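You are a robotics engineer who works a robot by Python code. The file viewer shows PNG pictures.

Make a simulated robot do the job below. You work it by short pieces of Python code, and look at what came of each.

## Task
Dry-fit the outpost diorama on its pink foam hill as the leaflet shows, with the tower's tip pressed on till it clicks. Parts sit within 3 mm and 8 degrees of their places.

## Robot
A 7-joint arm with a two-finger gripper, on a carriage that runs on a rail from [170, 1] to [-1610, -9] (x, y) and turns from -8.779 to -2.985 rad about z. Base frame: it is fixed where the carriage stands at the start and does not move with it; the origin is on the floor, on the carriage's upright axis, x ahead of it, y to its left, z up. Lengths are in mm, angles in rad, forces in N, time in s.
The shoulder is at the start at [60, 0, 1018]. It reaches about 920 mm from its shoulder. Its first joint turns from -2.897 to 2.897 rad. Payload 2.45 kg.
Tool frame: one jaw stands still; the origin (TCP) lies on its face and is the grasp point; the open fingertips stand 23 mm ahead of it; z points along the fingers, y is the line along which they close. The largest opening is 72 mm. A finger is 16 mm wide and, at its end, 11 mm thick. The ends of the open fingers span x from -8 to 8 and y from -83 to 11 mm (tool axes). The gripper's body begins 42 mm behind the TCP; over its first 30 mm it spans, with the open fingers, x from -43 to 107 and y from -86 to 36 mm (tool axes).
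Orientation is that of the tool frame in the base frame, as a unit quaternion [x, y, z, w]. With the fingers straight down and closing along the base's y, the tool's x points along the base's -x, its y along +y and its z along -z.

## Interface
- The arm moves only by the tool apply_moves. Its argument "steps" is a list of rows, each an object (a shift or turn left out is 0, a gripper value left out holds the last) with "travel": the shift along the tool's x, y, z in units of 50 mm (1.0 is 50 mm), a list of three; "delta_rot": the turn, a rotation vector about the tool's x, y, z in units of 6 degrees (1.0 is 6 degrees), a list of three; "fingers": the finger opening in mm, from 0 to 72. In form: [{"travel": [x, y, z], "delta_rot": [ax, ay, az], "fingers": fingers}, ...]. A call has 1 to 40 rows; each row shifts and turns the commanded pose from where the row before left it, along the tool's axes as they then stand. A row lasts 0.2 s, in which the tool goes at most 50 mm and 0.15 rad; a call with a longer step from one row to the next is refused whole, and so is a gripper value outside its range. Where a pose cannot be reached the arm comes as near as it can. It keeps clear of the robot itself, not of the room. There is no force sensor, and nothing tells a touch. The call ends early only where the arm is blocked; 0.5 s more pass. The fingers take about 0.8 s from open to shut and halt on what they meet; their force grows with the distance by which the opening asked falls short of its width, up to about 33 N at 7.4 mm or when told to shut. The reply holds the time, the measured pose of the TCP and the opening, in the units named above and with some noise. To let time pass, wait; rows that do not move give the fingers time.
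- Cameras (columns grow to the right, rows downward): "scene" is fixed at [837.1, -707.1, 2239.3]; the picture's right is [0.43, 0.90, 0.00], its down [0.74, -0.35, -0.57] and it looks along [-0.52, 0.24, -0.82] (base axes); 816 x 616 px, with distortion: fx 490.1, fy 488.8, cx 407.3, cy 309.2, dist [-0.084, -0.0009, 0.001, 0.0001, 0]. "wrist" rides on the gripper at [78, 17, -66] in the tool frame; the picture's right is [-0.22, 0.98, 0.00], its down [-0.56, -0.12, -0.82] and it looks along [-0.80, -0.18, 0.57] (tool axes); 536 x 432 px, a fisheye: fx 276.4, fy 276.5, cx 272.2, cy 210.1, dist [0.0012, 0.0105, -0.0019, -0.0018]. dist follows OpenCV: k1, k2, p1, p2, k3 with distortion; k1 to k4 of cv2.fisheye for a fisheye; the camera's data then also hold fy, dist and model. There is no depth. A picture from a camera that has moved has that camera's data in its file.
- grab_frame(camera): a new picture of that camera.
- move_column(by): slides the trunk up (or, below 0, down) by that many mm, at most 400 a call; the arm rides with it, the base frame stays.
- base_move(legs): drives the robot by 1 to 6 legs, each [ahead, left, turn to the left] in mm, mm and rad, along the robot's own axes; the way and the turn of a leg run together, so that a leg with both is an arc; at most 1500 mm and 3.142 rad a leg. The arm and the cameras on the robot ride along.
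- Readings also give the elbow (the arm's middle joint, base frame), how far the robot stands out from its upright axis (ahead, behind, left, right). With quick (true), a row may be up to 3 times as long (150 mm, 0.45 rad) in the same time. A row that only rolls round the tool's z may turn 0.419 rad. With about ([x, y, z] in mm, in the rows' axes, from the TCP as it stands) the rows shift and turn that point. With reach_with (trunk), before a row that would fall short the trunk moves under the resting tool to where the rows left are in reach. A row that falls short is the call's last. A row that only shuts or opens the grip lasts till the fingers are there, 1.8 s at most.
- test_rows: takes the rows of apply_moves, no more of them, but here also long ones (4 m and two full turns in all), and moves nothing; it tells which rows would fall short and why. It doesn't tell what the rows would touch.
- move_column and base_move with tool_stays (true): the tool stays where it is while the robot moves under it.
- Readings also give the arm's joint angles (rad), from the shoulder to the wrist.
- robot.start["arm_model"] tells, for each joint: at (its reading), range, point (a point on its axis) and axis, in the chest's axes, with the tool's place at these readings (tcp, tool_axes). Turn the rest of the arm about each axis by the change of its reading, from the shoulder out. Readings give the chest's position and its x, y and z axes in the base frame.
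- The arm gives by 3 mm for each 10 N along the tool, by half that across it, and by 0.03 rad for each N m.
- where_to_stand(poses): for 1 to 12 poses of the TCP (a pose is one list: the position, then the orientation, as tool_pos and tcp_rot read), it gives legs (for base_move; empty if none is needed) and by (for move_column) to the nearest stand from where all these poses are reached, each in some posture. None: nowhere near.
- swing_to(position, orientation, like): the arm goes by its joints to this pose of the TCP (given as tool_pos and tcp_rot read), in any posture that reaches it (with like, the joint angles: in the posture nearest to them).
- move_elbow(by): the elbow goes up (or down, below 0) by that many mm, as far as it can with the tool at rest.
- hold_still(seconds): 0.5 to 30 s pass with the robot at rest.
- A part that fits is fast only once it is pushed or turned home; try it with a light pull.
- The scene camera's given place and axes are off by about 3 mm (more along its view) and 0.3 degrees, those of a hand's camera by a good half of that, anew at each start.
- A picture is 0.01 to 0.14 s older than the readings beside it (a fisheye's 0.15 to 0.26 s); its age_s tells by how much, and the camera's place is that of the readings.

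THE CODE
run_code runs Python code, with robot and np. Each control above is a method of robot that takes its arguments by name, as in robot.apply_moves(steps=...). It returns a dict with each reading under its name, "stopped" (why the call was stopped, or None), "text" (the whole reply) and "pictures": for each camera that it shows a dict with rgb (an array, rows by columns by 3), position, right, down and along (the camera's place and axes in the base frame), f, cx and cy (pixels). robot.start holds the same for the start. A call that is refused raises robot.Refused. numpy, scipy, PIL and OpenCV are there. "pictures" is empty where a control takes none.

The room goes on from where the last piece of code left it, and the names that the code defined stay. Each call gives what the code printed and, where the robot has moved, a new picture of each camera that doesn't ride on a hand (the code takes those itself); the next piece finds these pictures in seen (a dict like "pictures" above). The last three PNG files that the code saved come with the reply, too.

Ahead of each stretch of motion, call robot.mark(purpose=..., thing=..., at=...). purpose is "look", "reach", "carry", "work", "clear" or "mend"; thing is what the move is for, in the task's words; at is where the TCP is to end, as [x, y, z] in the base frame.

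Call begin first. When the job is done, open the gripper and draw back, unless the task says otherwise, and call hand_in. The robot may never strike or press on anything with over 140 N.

Request:
begin()

```text
The code runs in /workdir/runs/start0.
time: 0.0
tool_pos: [360.3, 31.6, 1160.4]
tcp_rot: [0.0, 1.0, 0.0, 0.0]
grip_width: 72.1
joint angles: [-0.354, -0.133, -0.215, 2.075, -0.435, 1.417, -0.253]
elbow: [46.8, -11.8, 1425.3]
trunk travel left (down, up): [-501.0, 89.0]
robot x, y, heading: [0.0, 3.2, -0.001]
stands out: [413.0, 1821.0, 244.0, 219.0]
chest position: [-0.2, 0.3, 1017.4]
chest axes: [[1.0, 0.0, 0.0], [0.0, 1.0, 0.0], [0.0, 0.0, 1.0]]
at 0 s; pictures: scene
```

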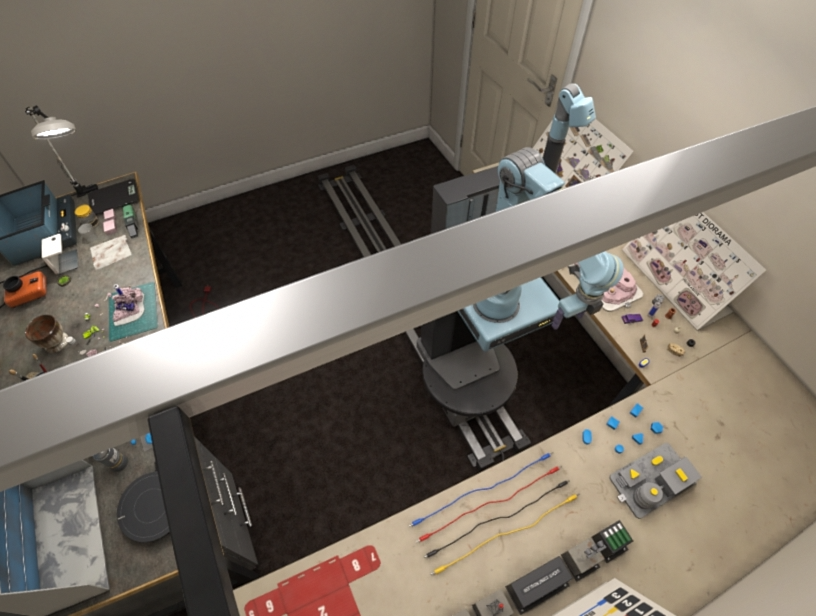

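```python
import json
from PIL import Image
s=robot.start
for k,v in s.items():
    if k not in('pictures',): print(k, v)
for k,p in s['pictures'].items():
    print(k,{a:(b if a!='rgb' else b.shape) for a,b in p.items()})
r=robot.grab_frame(camera='wrist')
for k,p in r['pictures'].items():
    print(k,{a:(b if a!='rgb' else b.shape) for a,b in p.items()})
    Image.fromarray(p['rgb']).resize((1072,864),Image.LANCZOS).save('w0.png')
im=Image.fromarray(s['pictures']['scene']['rgb'])
im.crop((560,180,790,400)).resize((1150,1100),Image.LANCZOS).save('s0.png')
im.crop((0,160,200,380)).resize((1000,1100),Image.LANCZOS).save('s1.png')
```

```text
stopped None
text time: 0.0
tool_pos: [360.3, 31.6, 1160.4]
tcp_rot: [0.0, 1.0, 0.0, 0.0]
grip_width: 72.1
joint angles: [-0.354, -0.133, -0.215, 2.075, -0.435, 1.417, -0.253]
elbow: [46.8, -11.8, 1425.3]
trunk travel left (down, up): [-501.0, 89.0]
robot x, y, heading: [0.0, 3.2, -0.001]
stands out: [413.0, 1821.0, 244.0, 219.0]
chest position: [-0.2, 0.3, 1017.4]
chest axes: [[1.0, 0.0, 0.0], [0.0, 1.0, 0.0], [0.0, 0.0, 1.0]]
time 0.0
tool_pos [360.3, 31.6, 1160.4]
tcp_rot [0.0, 1.0, 0.0, 0.0]
grip_width 72.1
joint angles [-0.354, -0.133, -0.215, 2.075, -0.435, 1.417, -0.253]
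elbow [46.8, -11.8, 1425.3]
trunk travel left (down, up) [-501.0, 89.0]
robot x, y, heading [0.0, 3.2, -0.001]
stands out [413.0, 1821.0, 244.0, 219.0]
chest position [-0.2, 0.3, 1017.4]
chest axes [[1.0, 0.0, 0.0], [0.0, 1.0, 0.0], [0.0, 0.0, 1.0]]
arm_model {'at': [-0.35413, -0.13265, -0.2152, 2.07485, -0.43494, 1.41633, -0.25272], 'range': [[-2.86234, 2.86234], [-1.46608, 2.05949], [-2.56563, 2.56563], [0.03491, 2.56563], [-2.86234, 2.86234], [-2.86234, 2.86234], [-3.00197, 3.00197]], 'point': [[60.0, 0.0, -168.4], [60.0, 0.0, 0.0], [44.9, -5.6, 120.7], [47.3, -13.4, 407.3], [156.7, 2.2, 405.0], [359.5, 33.2, 324.4], [359.5, 33.2, 254.4]], 'axis': [[0.0, 0.0, -1.0], [-0.3468, 0.9379, 0.0], [-0.124, -0.0459, 0.9912], [-0.1403, 0.9897, 0.0282], [0.9201, 0.1408, -0.3655], [0.2166, 0.8384, -0.5001], [-0.0001, 0.0001, -1.0]], 'slides': [False, False, False, False, False, False, False], 'tcp': [359.5, 33.2, 142.8], 'tool_axes': [[-1.0, 0.0001, 0.0001], [0.0001, 1.0, 0.0001], [-0.0001, 0.0001, -1.0]]}
scene {'position': array([ 837.1, -707.1, 2239.3]), 'right': array([0.4266, 0.9044, 0.    ]), 'down': array([ 0.7418, -0.3499, -0.5721]), 'along': array([-0.5174,  0.2441, -0.8202]), 'f': 490.1, 'cx': 407.3, 'cy': 309.2, 'fy': 488.8, 'dist': array([-0.084 , -0.0009,  0.001 ,  0.0001,  0.    ]), 'model': 'radial', 'age_s': 0.134, 'rgb': (616, 816, 3)}
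wrist {'position': array([ 282.9,   49.4, 1226.8]), 'right': array([2.176e-01, 9.760e-01, 7.000e-04]), 'down': array([ 0.5603, -0.1254,  0.8187]), 'along': array([ 0.7992, -0.1777, -0.5742]), 'f': 276.4, 'cx': 272.2, 'cy': 210.1, 'fy': 276.5, 'dist': array([ 0.0012,  0.0105, -0.0019, -0.0018]), 'model': 'fisheye', 'age_s': 0.195, 'rgb': (432, 536, 3)}
wrist {'position': array([ 282.9,   49.4, 1226.8]), 'right': array([2.176e-01, 9.760e-01, 7.000e-04]), 'down': array([ 0.5603, -0.1254,  0.8187]), 'along': array([ 0.7992, -0.1777, -0.5742]), 'f': 276.4, 'cx': 272.2, 'cy': 210.1, 'fy': 276.5, 'dist': array([ 0.0012,  0.0105, -0.0019, -0.0018]), 'model': 'fisheye', 'age_s': 0.195, 'rgb': (432, 536, 3)}
at 0 s; pictures: w0.png, s0.png, s1.png
```

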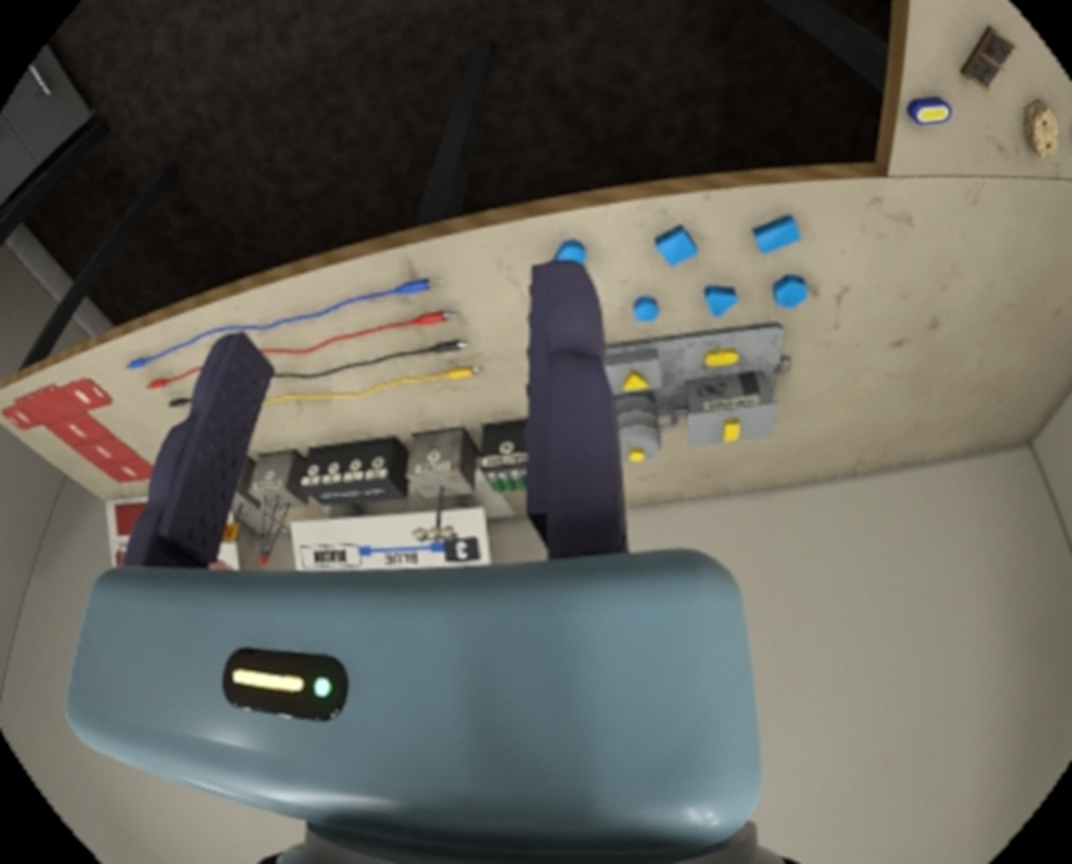

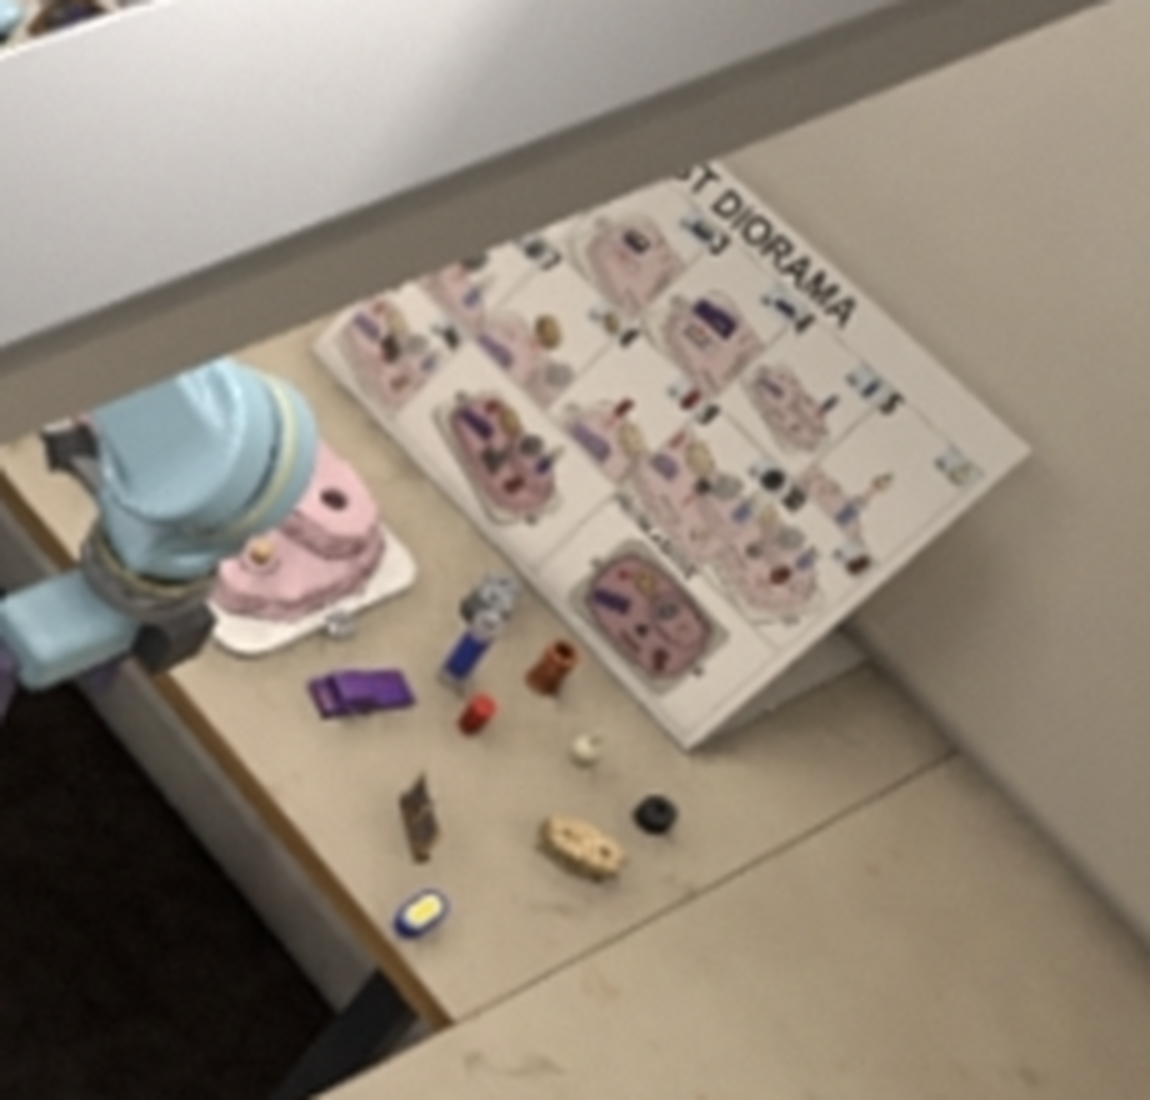

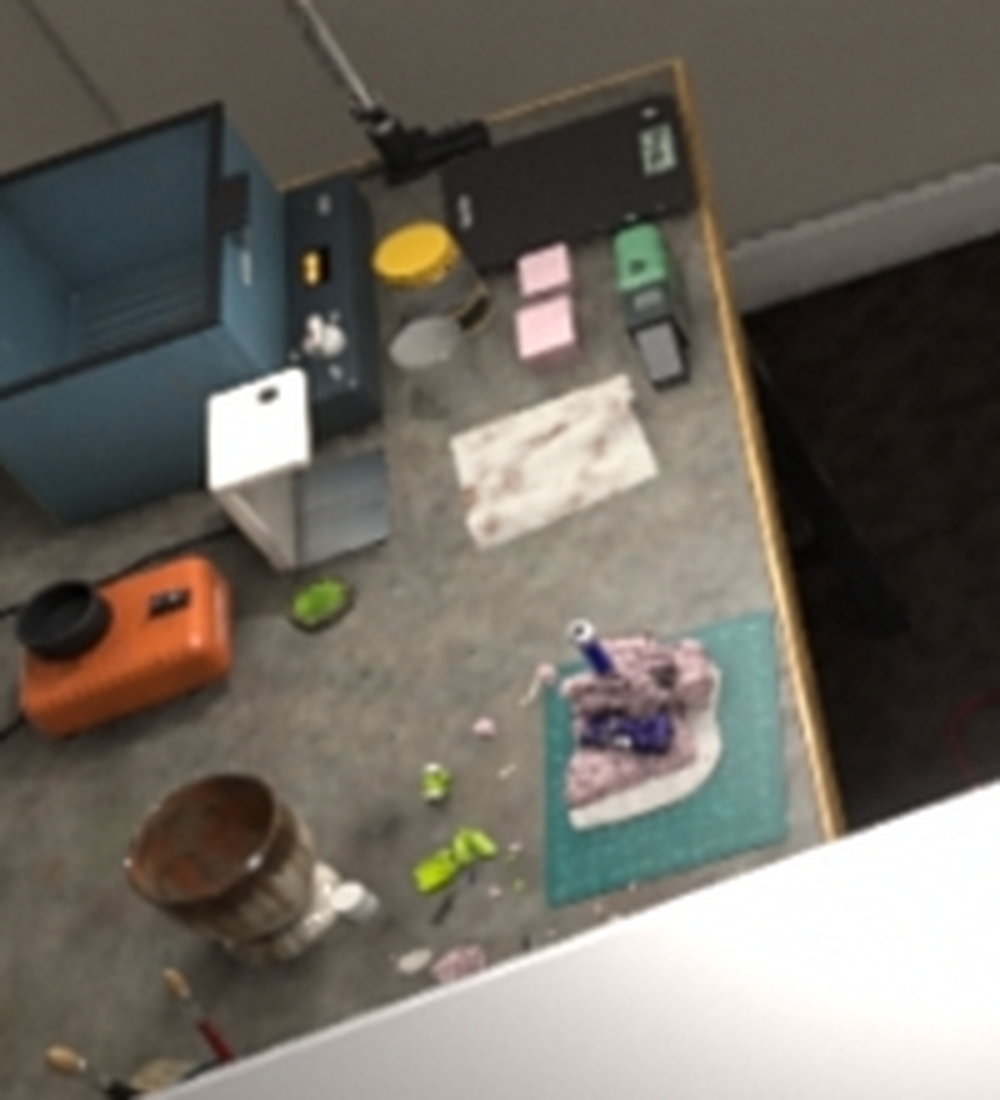

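```python
import cv2
from scipy.spatial.transform import Rotation as Rot
def Kmat(p): return np.array([[p['f'],0,p['cx']],[0,p['fy'],p['cy']],[0,0,1.]])
def Rc(p):
    R=np.array([p['right'],p['down'],p['along']],float).T
    u,_,vt=np.linalg.svd(R); return u@vt
def ray(p,uv):
    uv=np.array(uv,float).reshape(-1,1,2)
    if p['model']=='fisheye':
        xd=(uv[:,0,0]-p['cx'])/p['f']; yd=(uv[:,0,1]-p['cy'])/p['fy']
        td=np.hypot(xd,yd); th=td.copy(); k=p['dist']
        for _ in range(15):
            t2=th*th
            f=th*(1+k[0]*t2+k[1]*t2**2+k[2]*t2**3+k[3]*t2**4)-td
            df=1+3*k[0]*t2+5*k[1]*t2**2+7*k[2]*t2**3+9*k[3]*t2**4
            th=th-f/df
        s=np.sin(th)/np.maximum(td,1e-9)
        d=np.c_[xd*s,yd*s,np.cos(th)]
    else:
        n=cv2.undistortPointsIter(uv,Kmat(p),np.array(p['dist']),None,None,(3,50,1e-9)).reshape(-1,2)
        d=np.c_[n,np.ones(len(n))]; d/=np.linalg.norm(d,axis=1)[:,None]
    return d@Rc(p).T
def proj(p,X):
    X=np.array(X,float).reshape(-1,3)
    c=(X-p['position'])@Rc(p)
    if p['model']=='fisheye':
        r=np.hypot(c[:,0],c[:,1]); th=np.arctan2(r,c[:,2]); k=p['dist']; t2=th*th
        td=th*(1+k[0]*t2+k[1]*t2**2+k[2]*t2**3+k[3]*t2**4)
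        s=td/np.maximum(r,1e-9)
        return np.c_[p['cx']+p['f']*c[:,0]*s,p['cy']+p['fy']*c[:,1]*s]
    x=c[:,0]/c[:,2];y=c[:,1]/c[:,2];k1,k2,p1,p2,k3=p['dist'];r2=x*x+y*y
    f=1+k1*r2+k2*r2**2+k3*r2**3
    xd=x*f+2*p1*x*y+p2*(r2+2*x*x); yd=y*f+p1*(r2+2*y*y)+2*p2*x*y
    return np.c_[p['cx']+p['f']*xd,p['cy']+p['fy']*yd]
def onz(p,uv,z):
    d=ray(p,uv); t=(z-p['position'][2])/d[:,2]
    return p['position']+d*t[:,None]
def tri(obs):
    A=np.zeros((3,3));b=np.zeros(3)
    for p,uv in obs:
        d=ray(p,uv)[0];M=np.eye(3)-np.outer(d,d);A+=M;b+=M@p['position']
    X=np.linalg.solve(A,b)
    return X,[np.round(proj(p,X)[0]-uv,2) for p,uv in obs]
np.set_printoptions(precision=2,suppress=True,linewidth=150)
S0=s['pictures']['scene']; W0=r['pictures']['wrist']
def sc(x,y): return ((x+.5)/5-.5+560,(y+.5)/5-.5+180)
def wc(x,y): return ((x+.5)/2-.5,(y+.5)/2-.5)
print(tri([(S0,sc(422,912)),(W0,wc(931,113))]))
print(tri([(S0,sc(452,1020)),(W0,wc(888,176))]))
print(tri([(S0,(636.5,410)),(W0,wc(778,235))]))
print(tri([(S0,sc(580,842)),(W0,wc(1044,129))]))
```

```text
(array([476.57, 336.  , 825.55]), [array([-0.06,  0.04]), array([0.13, 0.04])])
(array([546.42, 307.68, 816.46]), [array([ 0.08, -0.05]), array([-0.16, -0.06])])
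(array([600.75, 199.17, 824.13]), [array([-0.25,  0.09]), array([0.39, 0.18])])
(array([483.27, 473.43, 827.91]), [array([ 0.11, -0.13]), array([-0.27, -0.06])])
at 0 s; pictures: none, as the robot has not moved
```

```python
from PIL import ImageDraw
def ortho(p,x0,x1,y0,y1,z,sc_=3,grid=None,name=None,img=None):
    # image right = +x, up = +y
    xs=np.arange(x0,x1,1/sc_)+.5/sc_; ys=np.arange(y1,y0,-1/sc_)-.5/sc_
    XX,YY=np.meshgrid(xs,ys)
    uv=proj(p,np.c_[XX.ravel(),YY.ravel(),np.full(XX.size,z)]).astype(np.float32)
    o=cv2.remap(p['rgb'] if img is None else img,uv[:,0].reshape(XX.shape),uv[:,1].reshape(XX.shape),cv2.INTER_CUBIC)
    im=Image.fromarray(o)
    if grid:
        d=ImageDraw.Draw(im,'RGBA')
        for x in np.arange(np.ceil(x0/grid)*grid,x1,grid):
            d.line([((x-x0)*sc_,0),((x-x0)*sc_,im.size[1])],fill=(0,255,255,70)); d.text(((x-x0)*sc_+2,2),str(int(x)),fill=(255,0,0,255))
        for y in np.arange(np.ceil(y0/grid)*grid,y1,grid):
            d.line([(0,(y1-y)*sc_),(im.size[0],(y1-y)*sc_)],fill=(0,255,255,70)); d.text((2,(y1-y)*sc_+2),str(int(y)),fill=(255,0,0,255))
    if name: im.save(name)
    return im
ortho(S0,-400,700,200,1000,816,1.2,100,'o.png')
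print(onz(S0,[sc(688,748),sc(312,350)],818))
```

```text
[[456.83 609.13 818.  ]
 [ 41.35 604.43 818.  ]]
at 0 s; pictures: o.png
```

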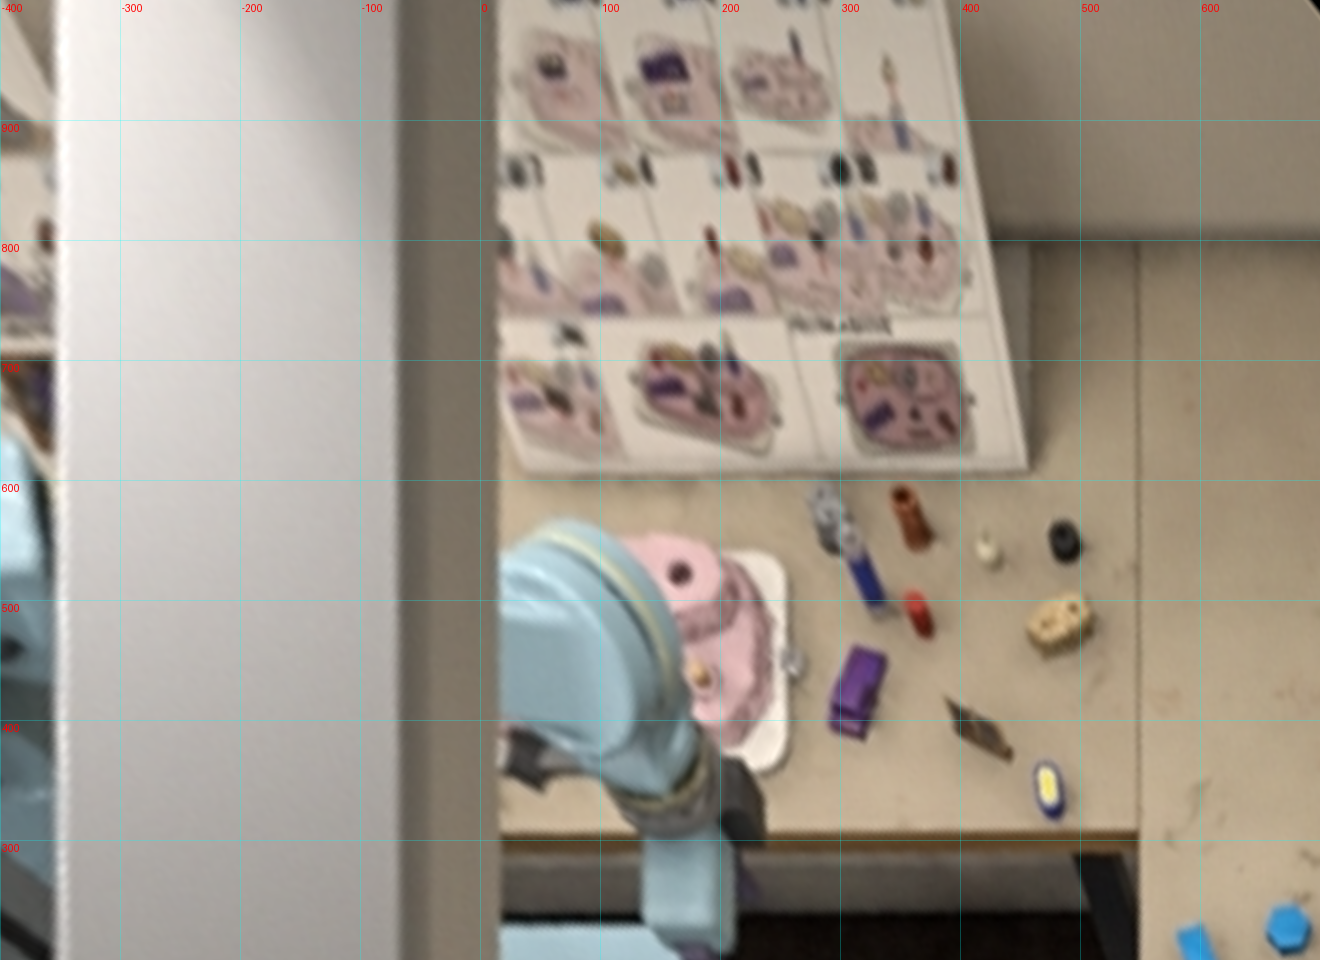

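```python
def onplane(p,uv,P0,n):
    d=ray(p,uv); t=((np.array(P0)-p['position'])@n)/(d@n); return p['position']+d*t[:,None]
print(onplane(S0,[sc(1030,448),sc(688,748),sc(715,160),sc(868,660)],[457,0,0],np.array([1.,0,0])))
def Rdown(yaw_deg,tilt=0,roll=0):
    # yaw: azimuth (deg) in which the wrist camera looks (= -tool x); tilt>0: fingers lean forward (toward the azimuth)
    R0=Rot.from_quat([0,1,0,0])
    return Rot.from_euler('z',yaw_deg,degrees=True)*Rot.from_euler('y',-tilt,degrees=True)*Rot.from_euler('x',roll,degrees=True)*R0
CMD={'p':np.array(s['tool_pos'],float),'R':Rot.from_quat(s['tcp_rot']),'g':72.}
def mkrows(wps,vmax=45,wmax=0.14,start=None):
    # wps: list of (pos,R or None,fingers or None[,vmax])
    p=(start or CMD)['p'].copy();R=(start or CMD)['R'];g=(start or CMD)['g'];rows=[]
    for w in wps:
        p1=p if w[0] is None else np.array(w[0],float); R1=R if len(w)<2 or w[1] is None else w[1]; g1=g if len(w)<3 or w[2] is None else w[2]
        v=w[3] if len(w)>3 else vmax
        rv=(R.inv()*R1).as_rotvec()
        n=max(1,int(np.ceil(max(np.linalg.norm(p1-p)/v,np.linalg.norm(rv)/wmax)-1e-6)))
        pp=p;RR=R
        for i in range(1,n+1):
            pn=p+(p1-p)*i/n;Rn=R*Rot.from_rotvec(rv*i/n)
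            rows.append({'travel':(RR.inv().apply(pn-pp)/50).tolist(),'delta_rot':((RR.inv()*Rn).as_rotvec()/np.radians(6)).tolist(),'fingers':float(g1)})
            pp=pn;RR=Rn
        p=p1;R=R1;g=g1
    return rows,{'p':p,'R':R,'g':g}
LOG=[]
def show(r):
    Rm=Rot.from_quat(r['tcp_rot'])
    print('t',r['time'],'pos',r['tool_pos'],'err',np.array(r['tool_pos'])-CMD['p'],'rot err deg',np.degrees((Rm*CMD['R'].inv()).as_rotvec()),'grip',r['grip_width'],'stopped',r['stopped'],'\n  q',r['joint angles'],'elbow',r['elbow'])
def go(wps,**k):
    global last
    rows,e=mkrows(wps,**k)
    r=robot.apply_moves(steps=rows); CMD.update(e); last=r; show(r); LOG.append((dict(CMD),{a:b for a,b in r.items() if a!='pictures'}))
    if r['stopped']: print(r['text'])
    return r
def test(wps,**k):
    rows,e=mkrows(wps,**k); print(len(rows),robot.test_rows(steps=rows)['text'])
test([((330,250,1150),Rdown(45,10)),((250,480,1100),Rdown(90,10))])
```

```text
[[ 457.    750.13 1082.99]
 [ 457.    608.53  818.64]
 [ 457.    121.97 1580.54]
 [ 457.    805.72  807.12]]
12 every row is in reach
at 0 s; pictures: scene
```

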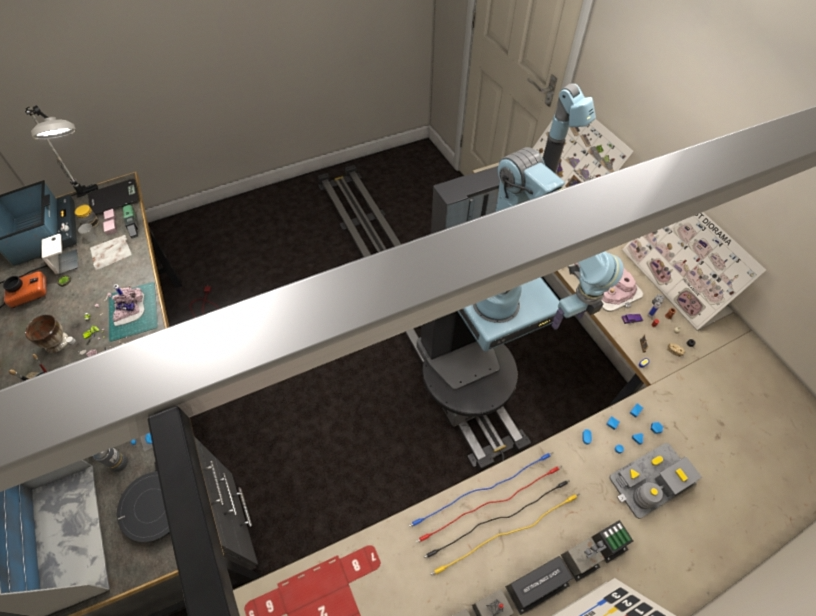

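```python
CAM=np.array([78,17,-66.])
def tcp_for_cam(c,R): return np.array(c,float)-R.apply(CAM)
PICS={}
def snap(name,n=4,save=True,scale=2):
    ps=[robot.grab_frame(camera='wrist')['pictures']['wrist'] for _ in range(n)]
    p=dict(ps[-1]); 
    p['rgb']=np.clip(np.mean([q['rgb'].astype(np.float32) for q in ps],0)+.5,0,255).astype(np.uint8)
    for k in('position','right','down','along'): p[k]=np.mean([q[k] for q in ps],0)
    p['cmd']=dict(CMD); PICS[name]=p
    if save: Image.fromarray(p['rgb']).resize((536*scale,432*scale),Image.LANCZOS).save(name+'.png')
    return p
RA=Rdown(100,0); pA=tcp_for_cam((300,265,1070),RA); print(pA)
test([((370,200,1100),Rdown(50,0)),(pA,RA)])
robot.mark(purpose='look',thing='leaflet, foam hill and parts',at=pA.tolist())
go([((370,200,1100),Rdown(50,0)),(pA,RA)])
A=snap('A')
```

```text
[ 303.2   344.77 1004.  ]
14 every row is in reach
t 3.3 pos [302.8, 346.7, 1002.9] err [-0.4   1.93 -1.1 ] rot err deg [-0.24 -0.1   0.07] grip 72.1 stopped None 
  q [-0.759, 0.34, 0.25, 2.033, -0.363, 0.913, -0.904] elbow [179.1, 120.4, 1386.9]
at 3 s; pictures: scene, A.png
```

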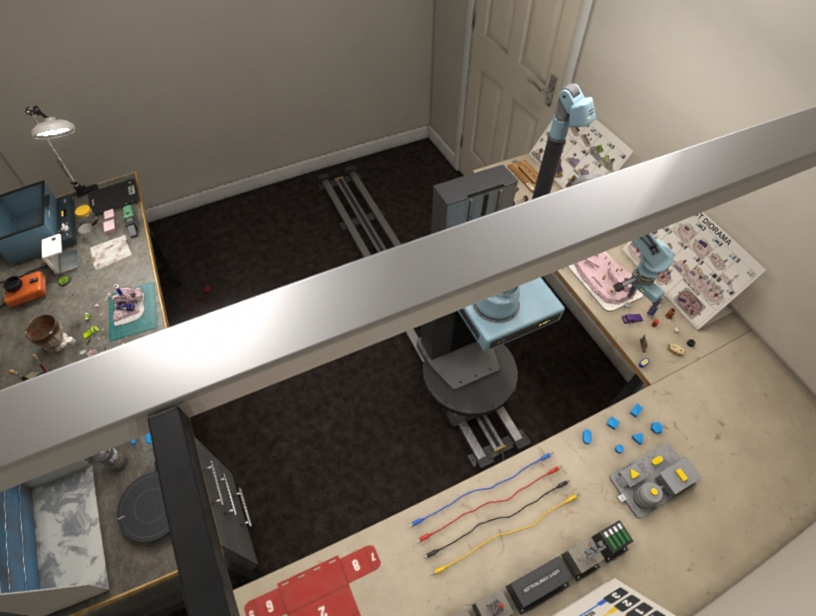

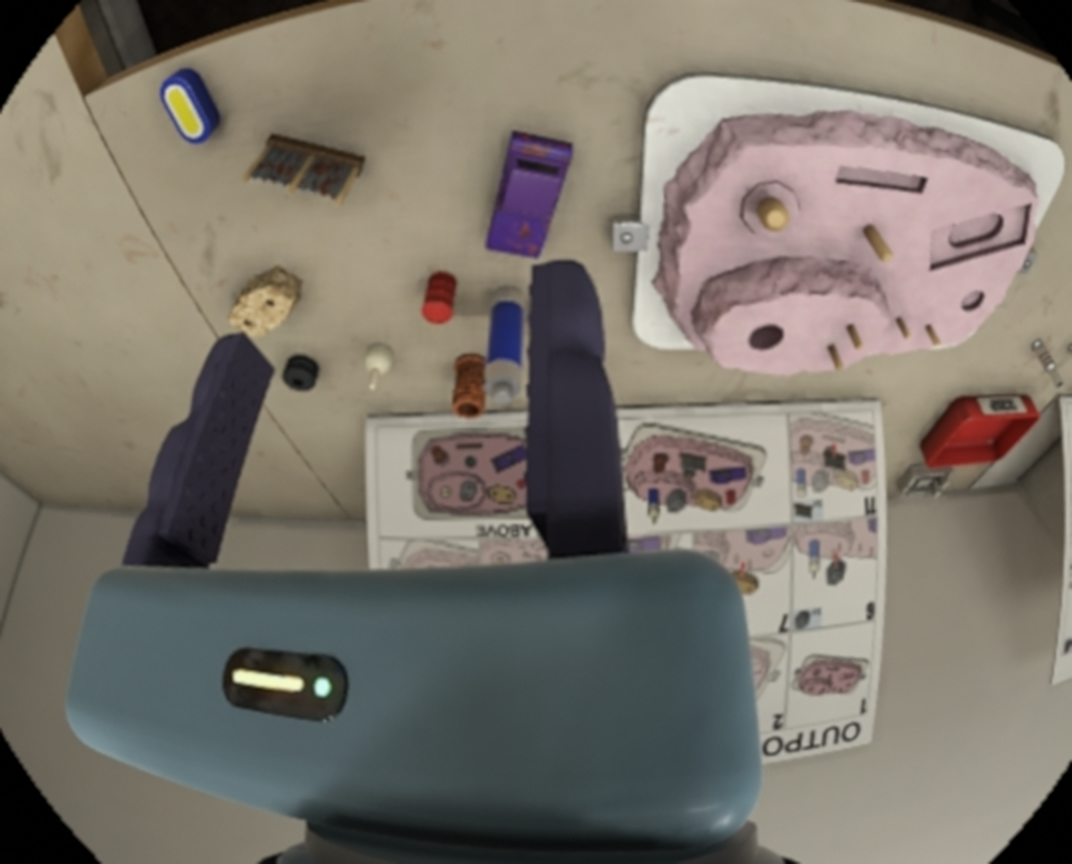

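```python
RB=Rdown(102,30); pB=tcp_for_cam((165,518,1020),RB); print(pB)
test([(pB,RB)])
robot.mark(purpose='look',thing='leaflet',at=pB.tolist())
go([(pB,RB)])
B=snap('B',8)
LP0=np.array([42,608.5,818.6]); Lu=np.array([1,0,0.]); Lv=np.array([0,141.6,264.35]); Lv/=np.linalg.norm(Lv)
def leaf(p,u0,u1,v0,v1,k=3,name=None):
    us=np.arange(u0,u1,1/k); vs=np.arange(v1,v0,-1/k); U,V=np.meshgrid(us,vs)
    X=LP0+U.reshape(-1,1)*Lu+V.reshape(-1,1)*Lv
    uv=proj(p,X).astype(np.float32)
    o=cv2.remap(p['rgb'],uv[:,0].reshape(U.shape),uv[:,1].reshape(U.shape),cv2.INTER_LANCZOS4)
    if name: Image.fromarray(o).save(name)
    return o
leaf(B,-10,425,-5,305,3.2,'lB.png');
```

```text
[ 160.72  619.89 1001.84]
7 every row is in reach
t 5.3 pos [161.0, 621.1, 1001.5] err [ 0.28  1.21 -0.34] rot err deg [-0.01  0.02 -0.15] grip 72.1 stopped None 
  q [-1.115, 0.642, 0.356, 1.609, -0.133, 0.506, -0.55] elbow [167.4, 250.1, 1320.5]
at 5 s; pictures: scene, B.png, lB.png
```

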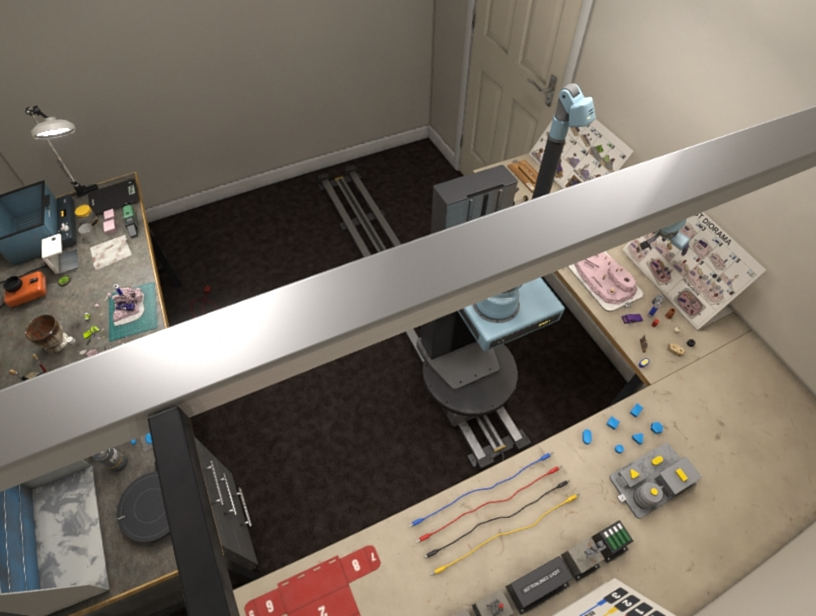

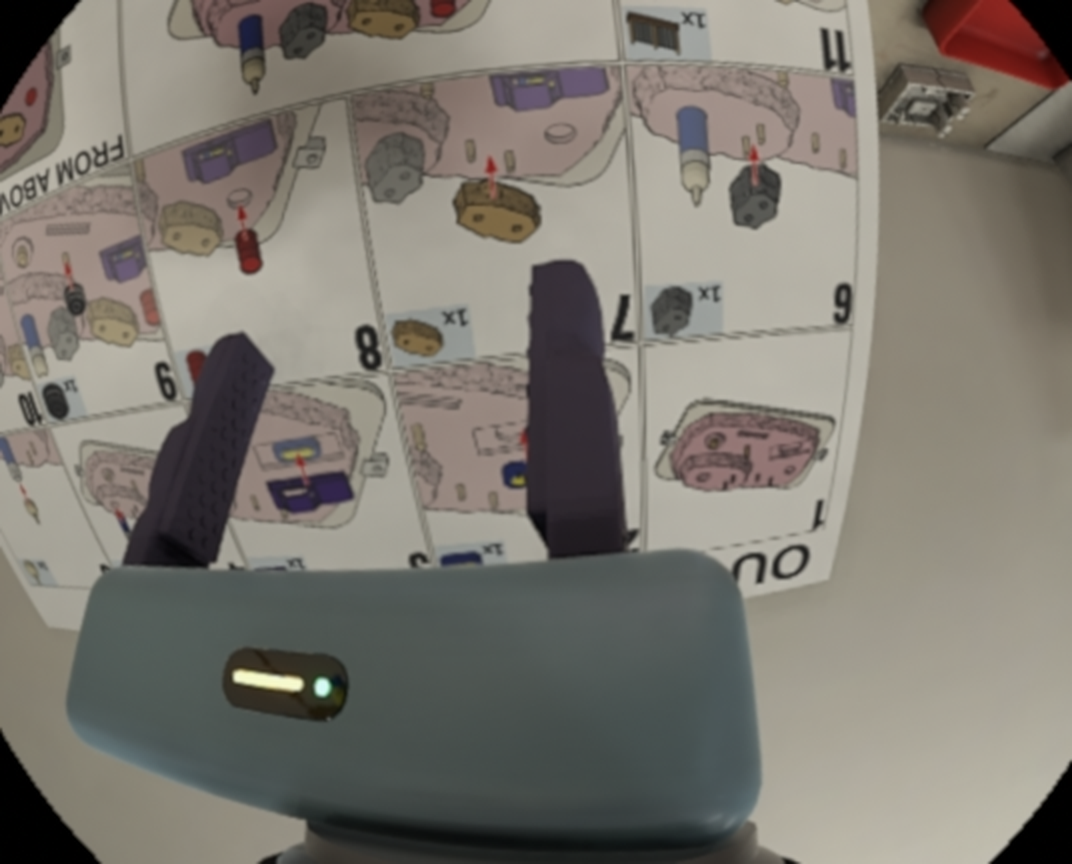

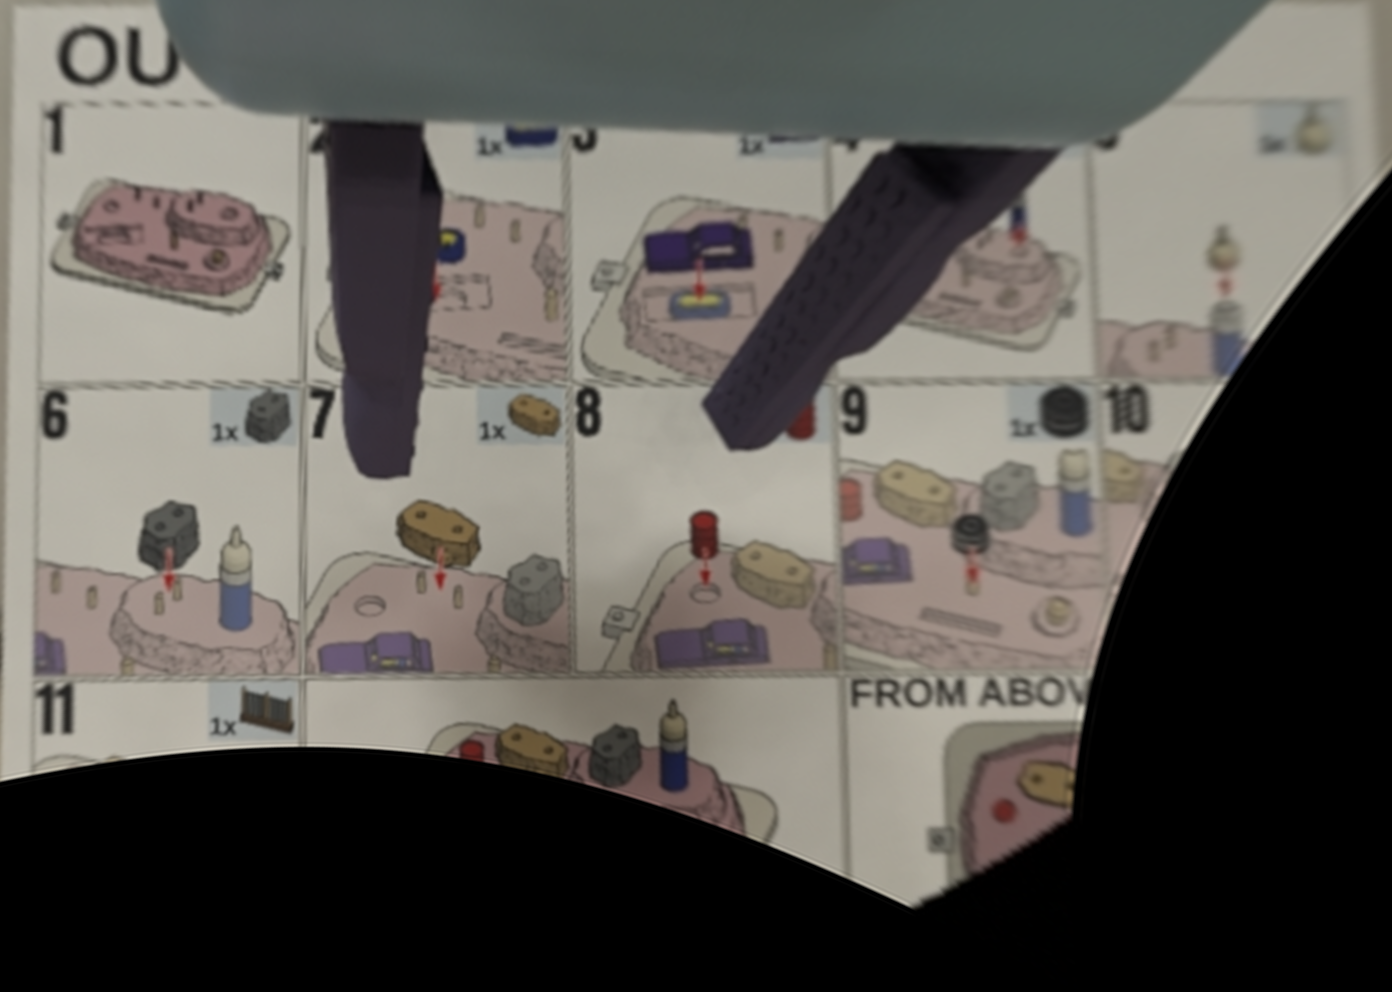

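```python
SB=seen['scene']
def sharp(o,a=1.2,sg=4):
    f=o.astype(np.float32); return np.clip(f+a*(f-cv2.GaussianBlur(f,(0,0),sg)),0,255).astype(np.uint8)
def gain(o,g=1.3): return np.clip(o.astype(np.float32)*g,0,255).astype(np.uint8)
Image.fromarray(gain(sharp(leaf(B,0,260,85,275,5.5),1.0,5))).save('l1.png')
Image.fromarray(gain(sharp(leaf(B,160,260,180,250,12),1.0,10))).save('l2.png')
def sscene(n=8):
    ps=[robot.grab_frame(camera='scene')['pictures']['scene'] for _ in range(n)]
    p=dict(ps[-1]); p['rgb']=np.clip(np.mean([q['rgb'].astype(np.float32) for q in ps],0)+.5,0,255).astype(np.uint8); return p
SB=sscene()
Image.fromarray(SB['rgb']).crop((560,230,710,380)).resize((1200,1200),Image.LANCZOS).save('s0.png')
```

```text
at 5 s; pictures: l1.png, l2.png, s0.png
```

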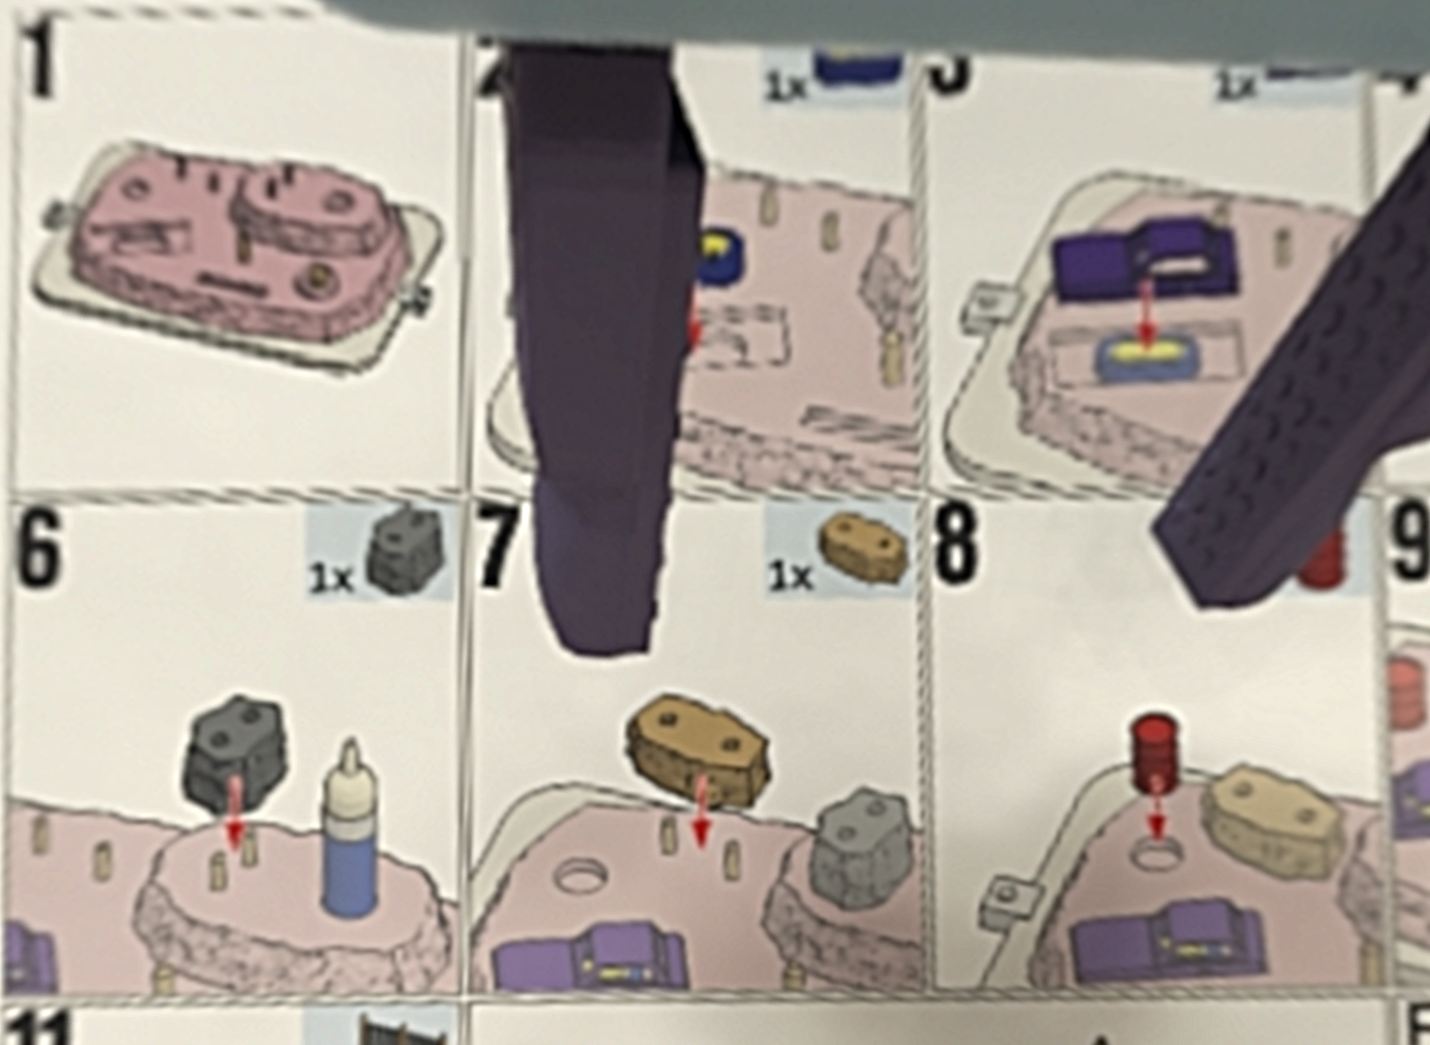

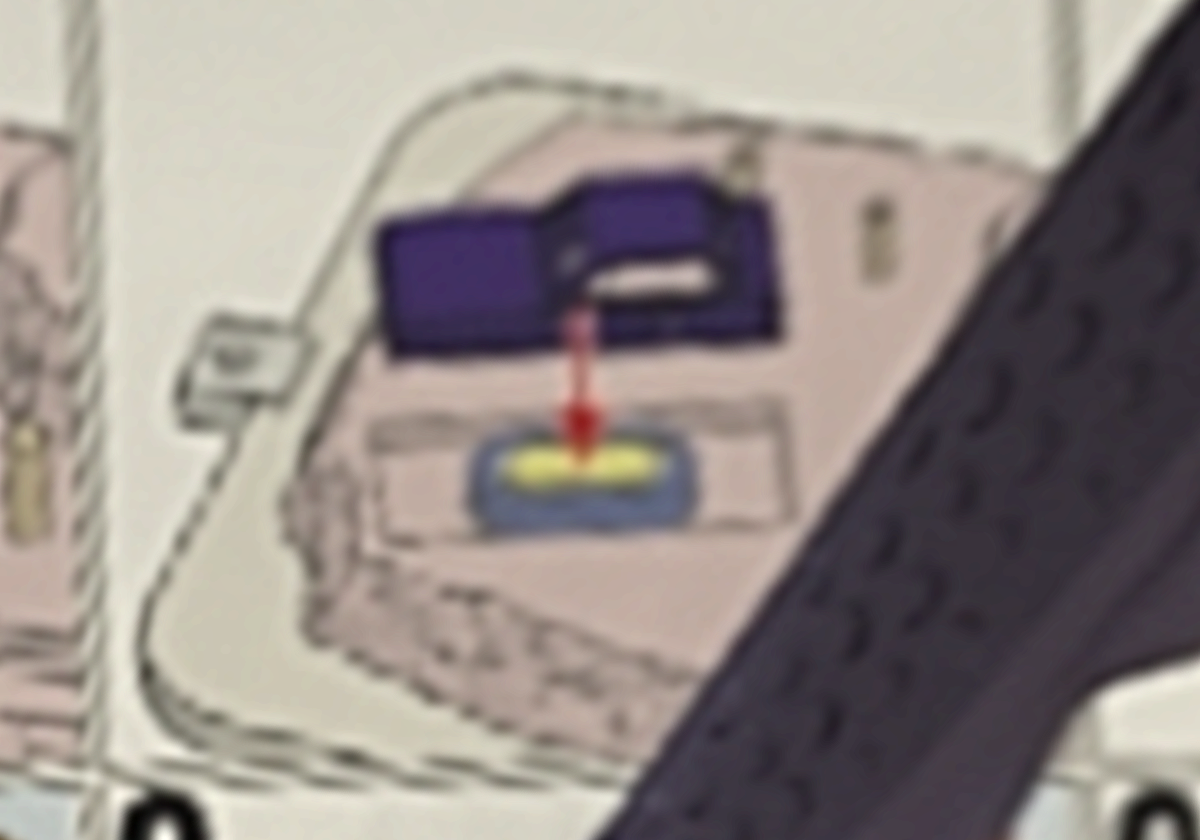

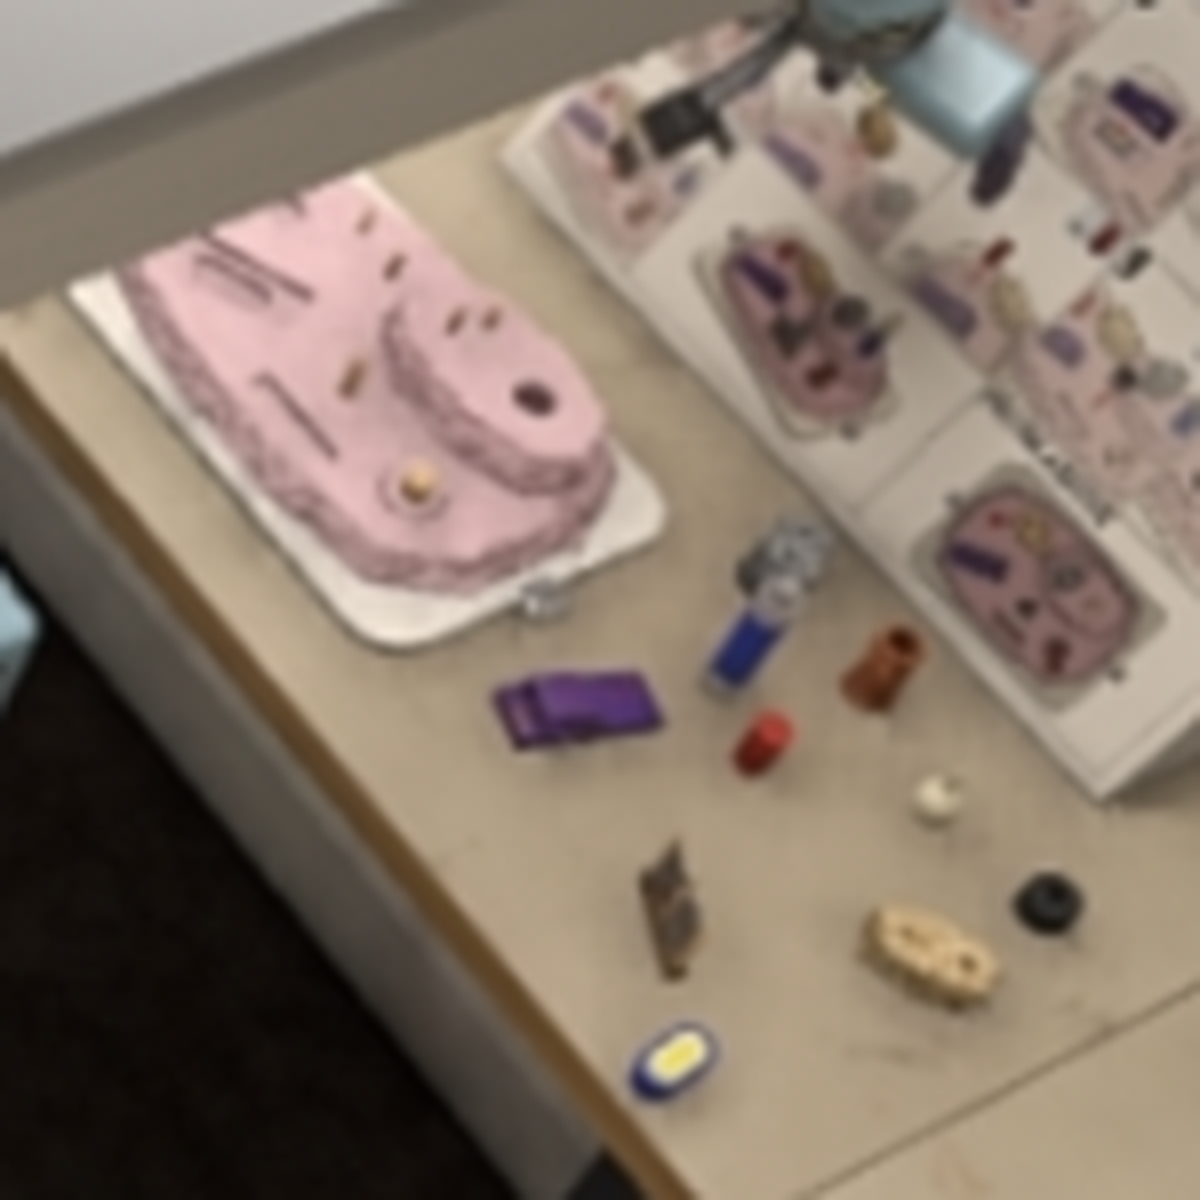

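```python
RC=Rdown(102,12); pC=tcp_for_cam((322,512,988),RC); print(pC)
test([(pC,RC)])
robot.mark(purpose='look',thing='leaflet',at=pC.tolist())
go([(pC,RC)],vmax=40)
C=snap('C',8)
Image.fromarray(gain(sharp(leaf(C,90,420,-5,185,4.4),1.0,4))).save('l1.png')
Image.fromarray(gain(sharp(leaf(C,270,400,0,90,10),1.0,8))).save('l2.png')
```

```text
[319.91 603.59 939.66]
4 every row is in reach
t 6.8 pos [319.5, 603.2, 940.7] err [-0.41 -0.39  1.04] rot err deg [-0.01  0.13 -0.06] grip 72.1 stopped None 
  q [-0.99, 0.869, 0.258, 1.271, -0.36, 0.995, -0.845] elbow [235.2, 282.1, 1253.0]
at 7 s; pictures: scene, C.png, l1.png, l2.png
```

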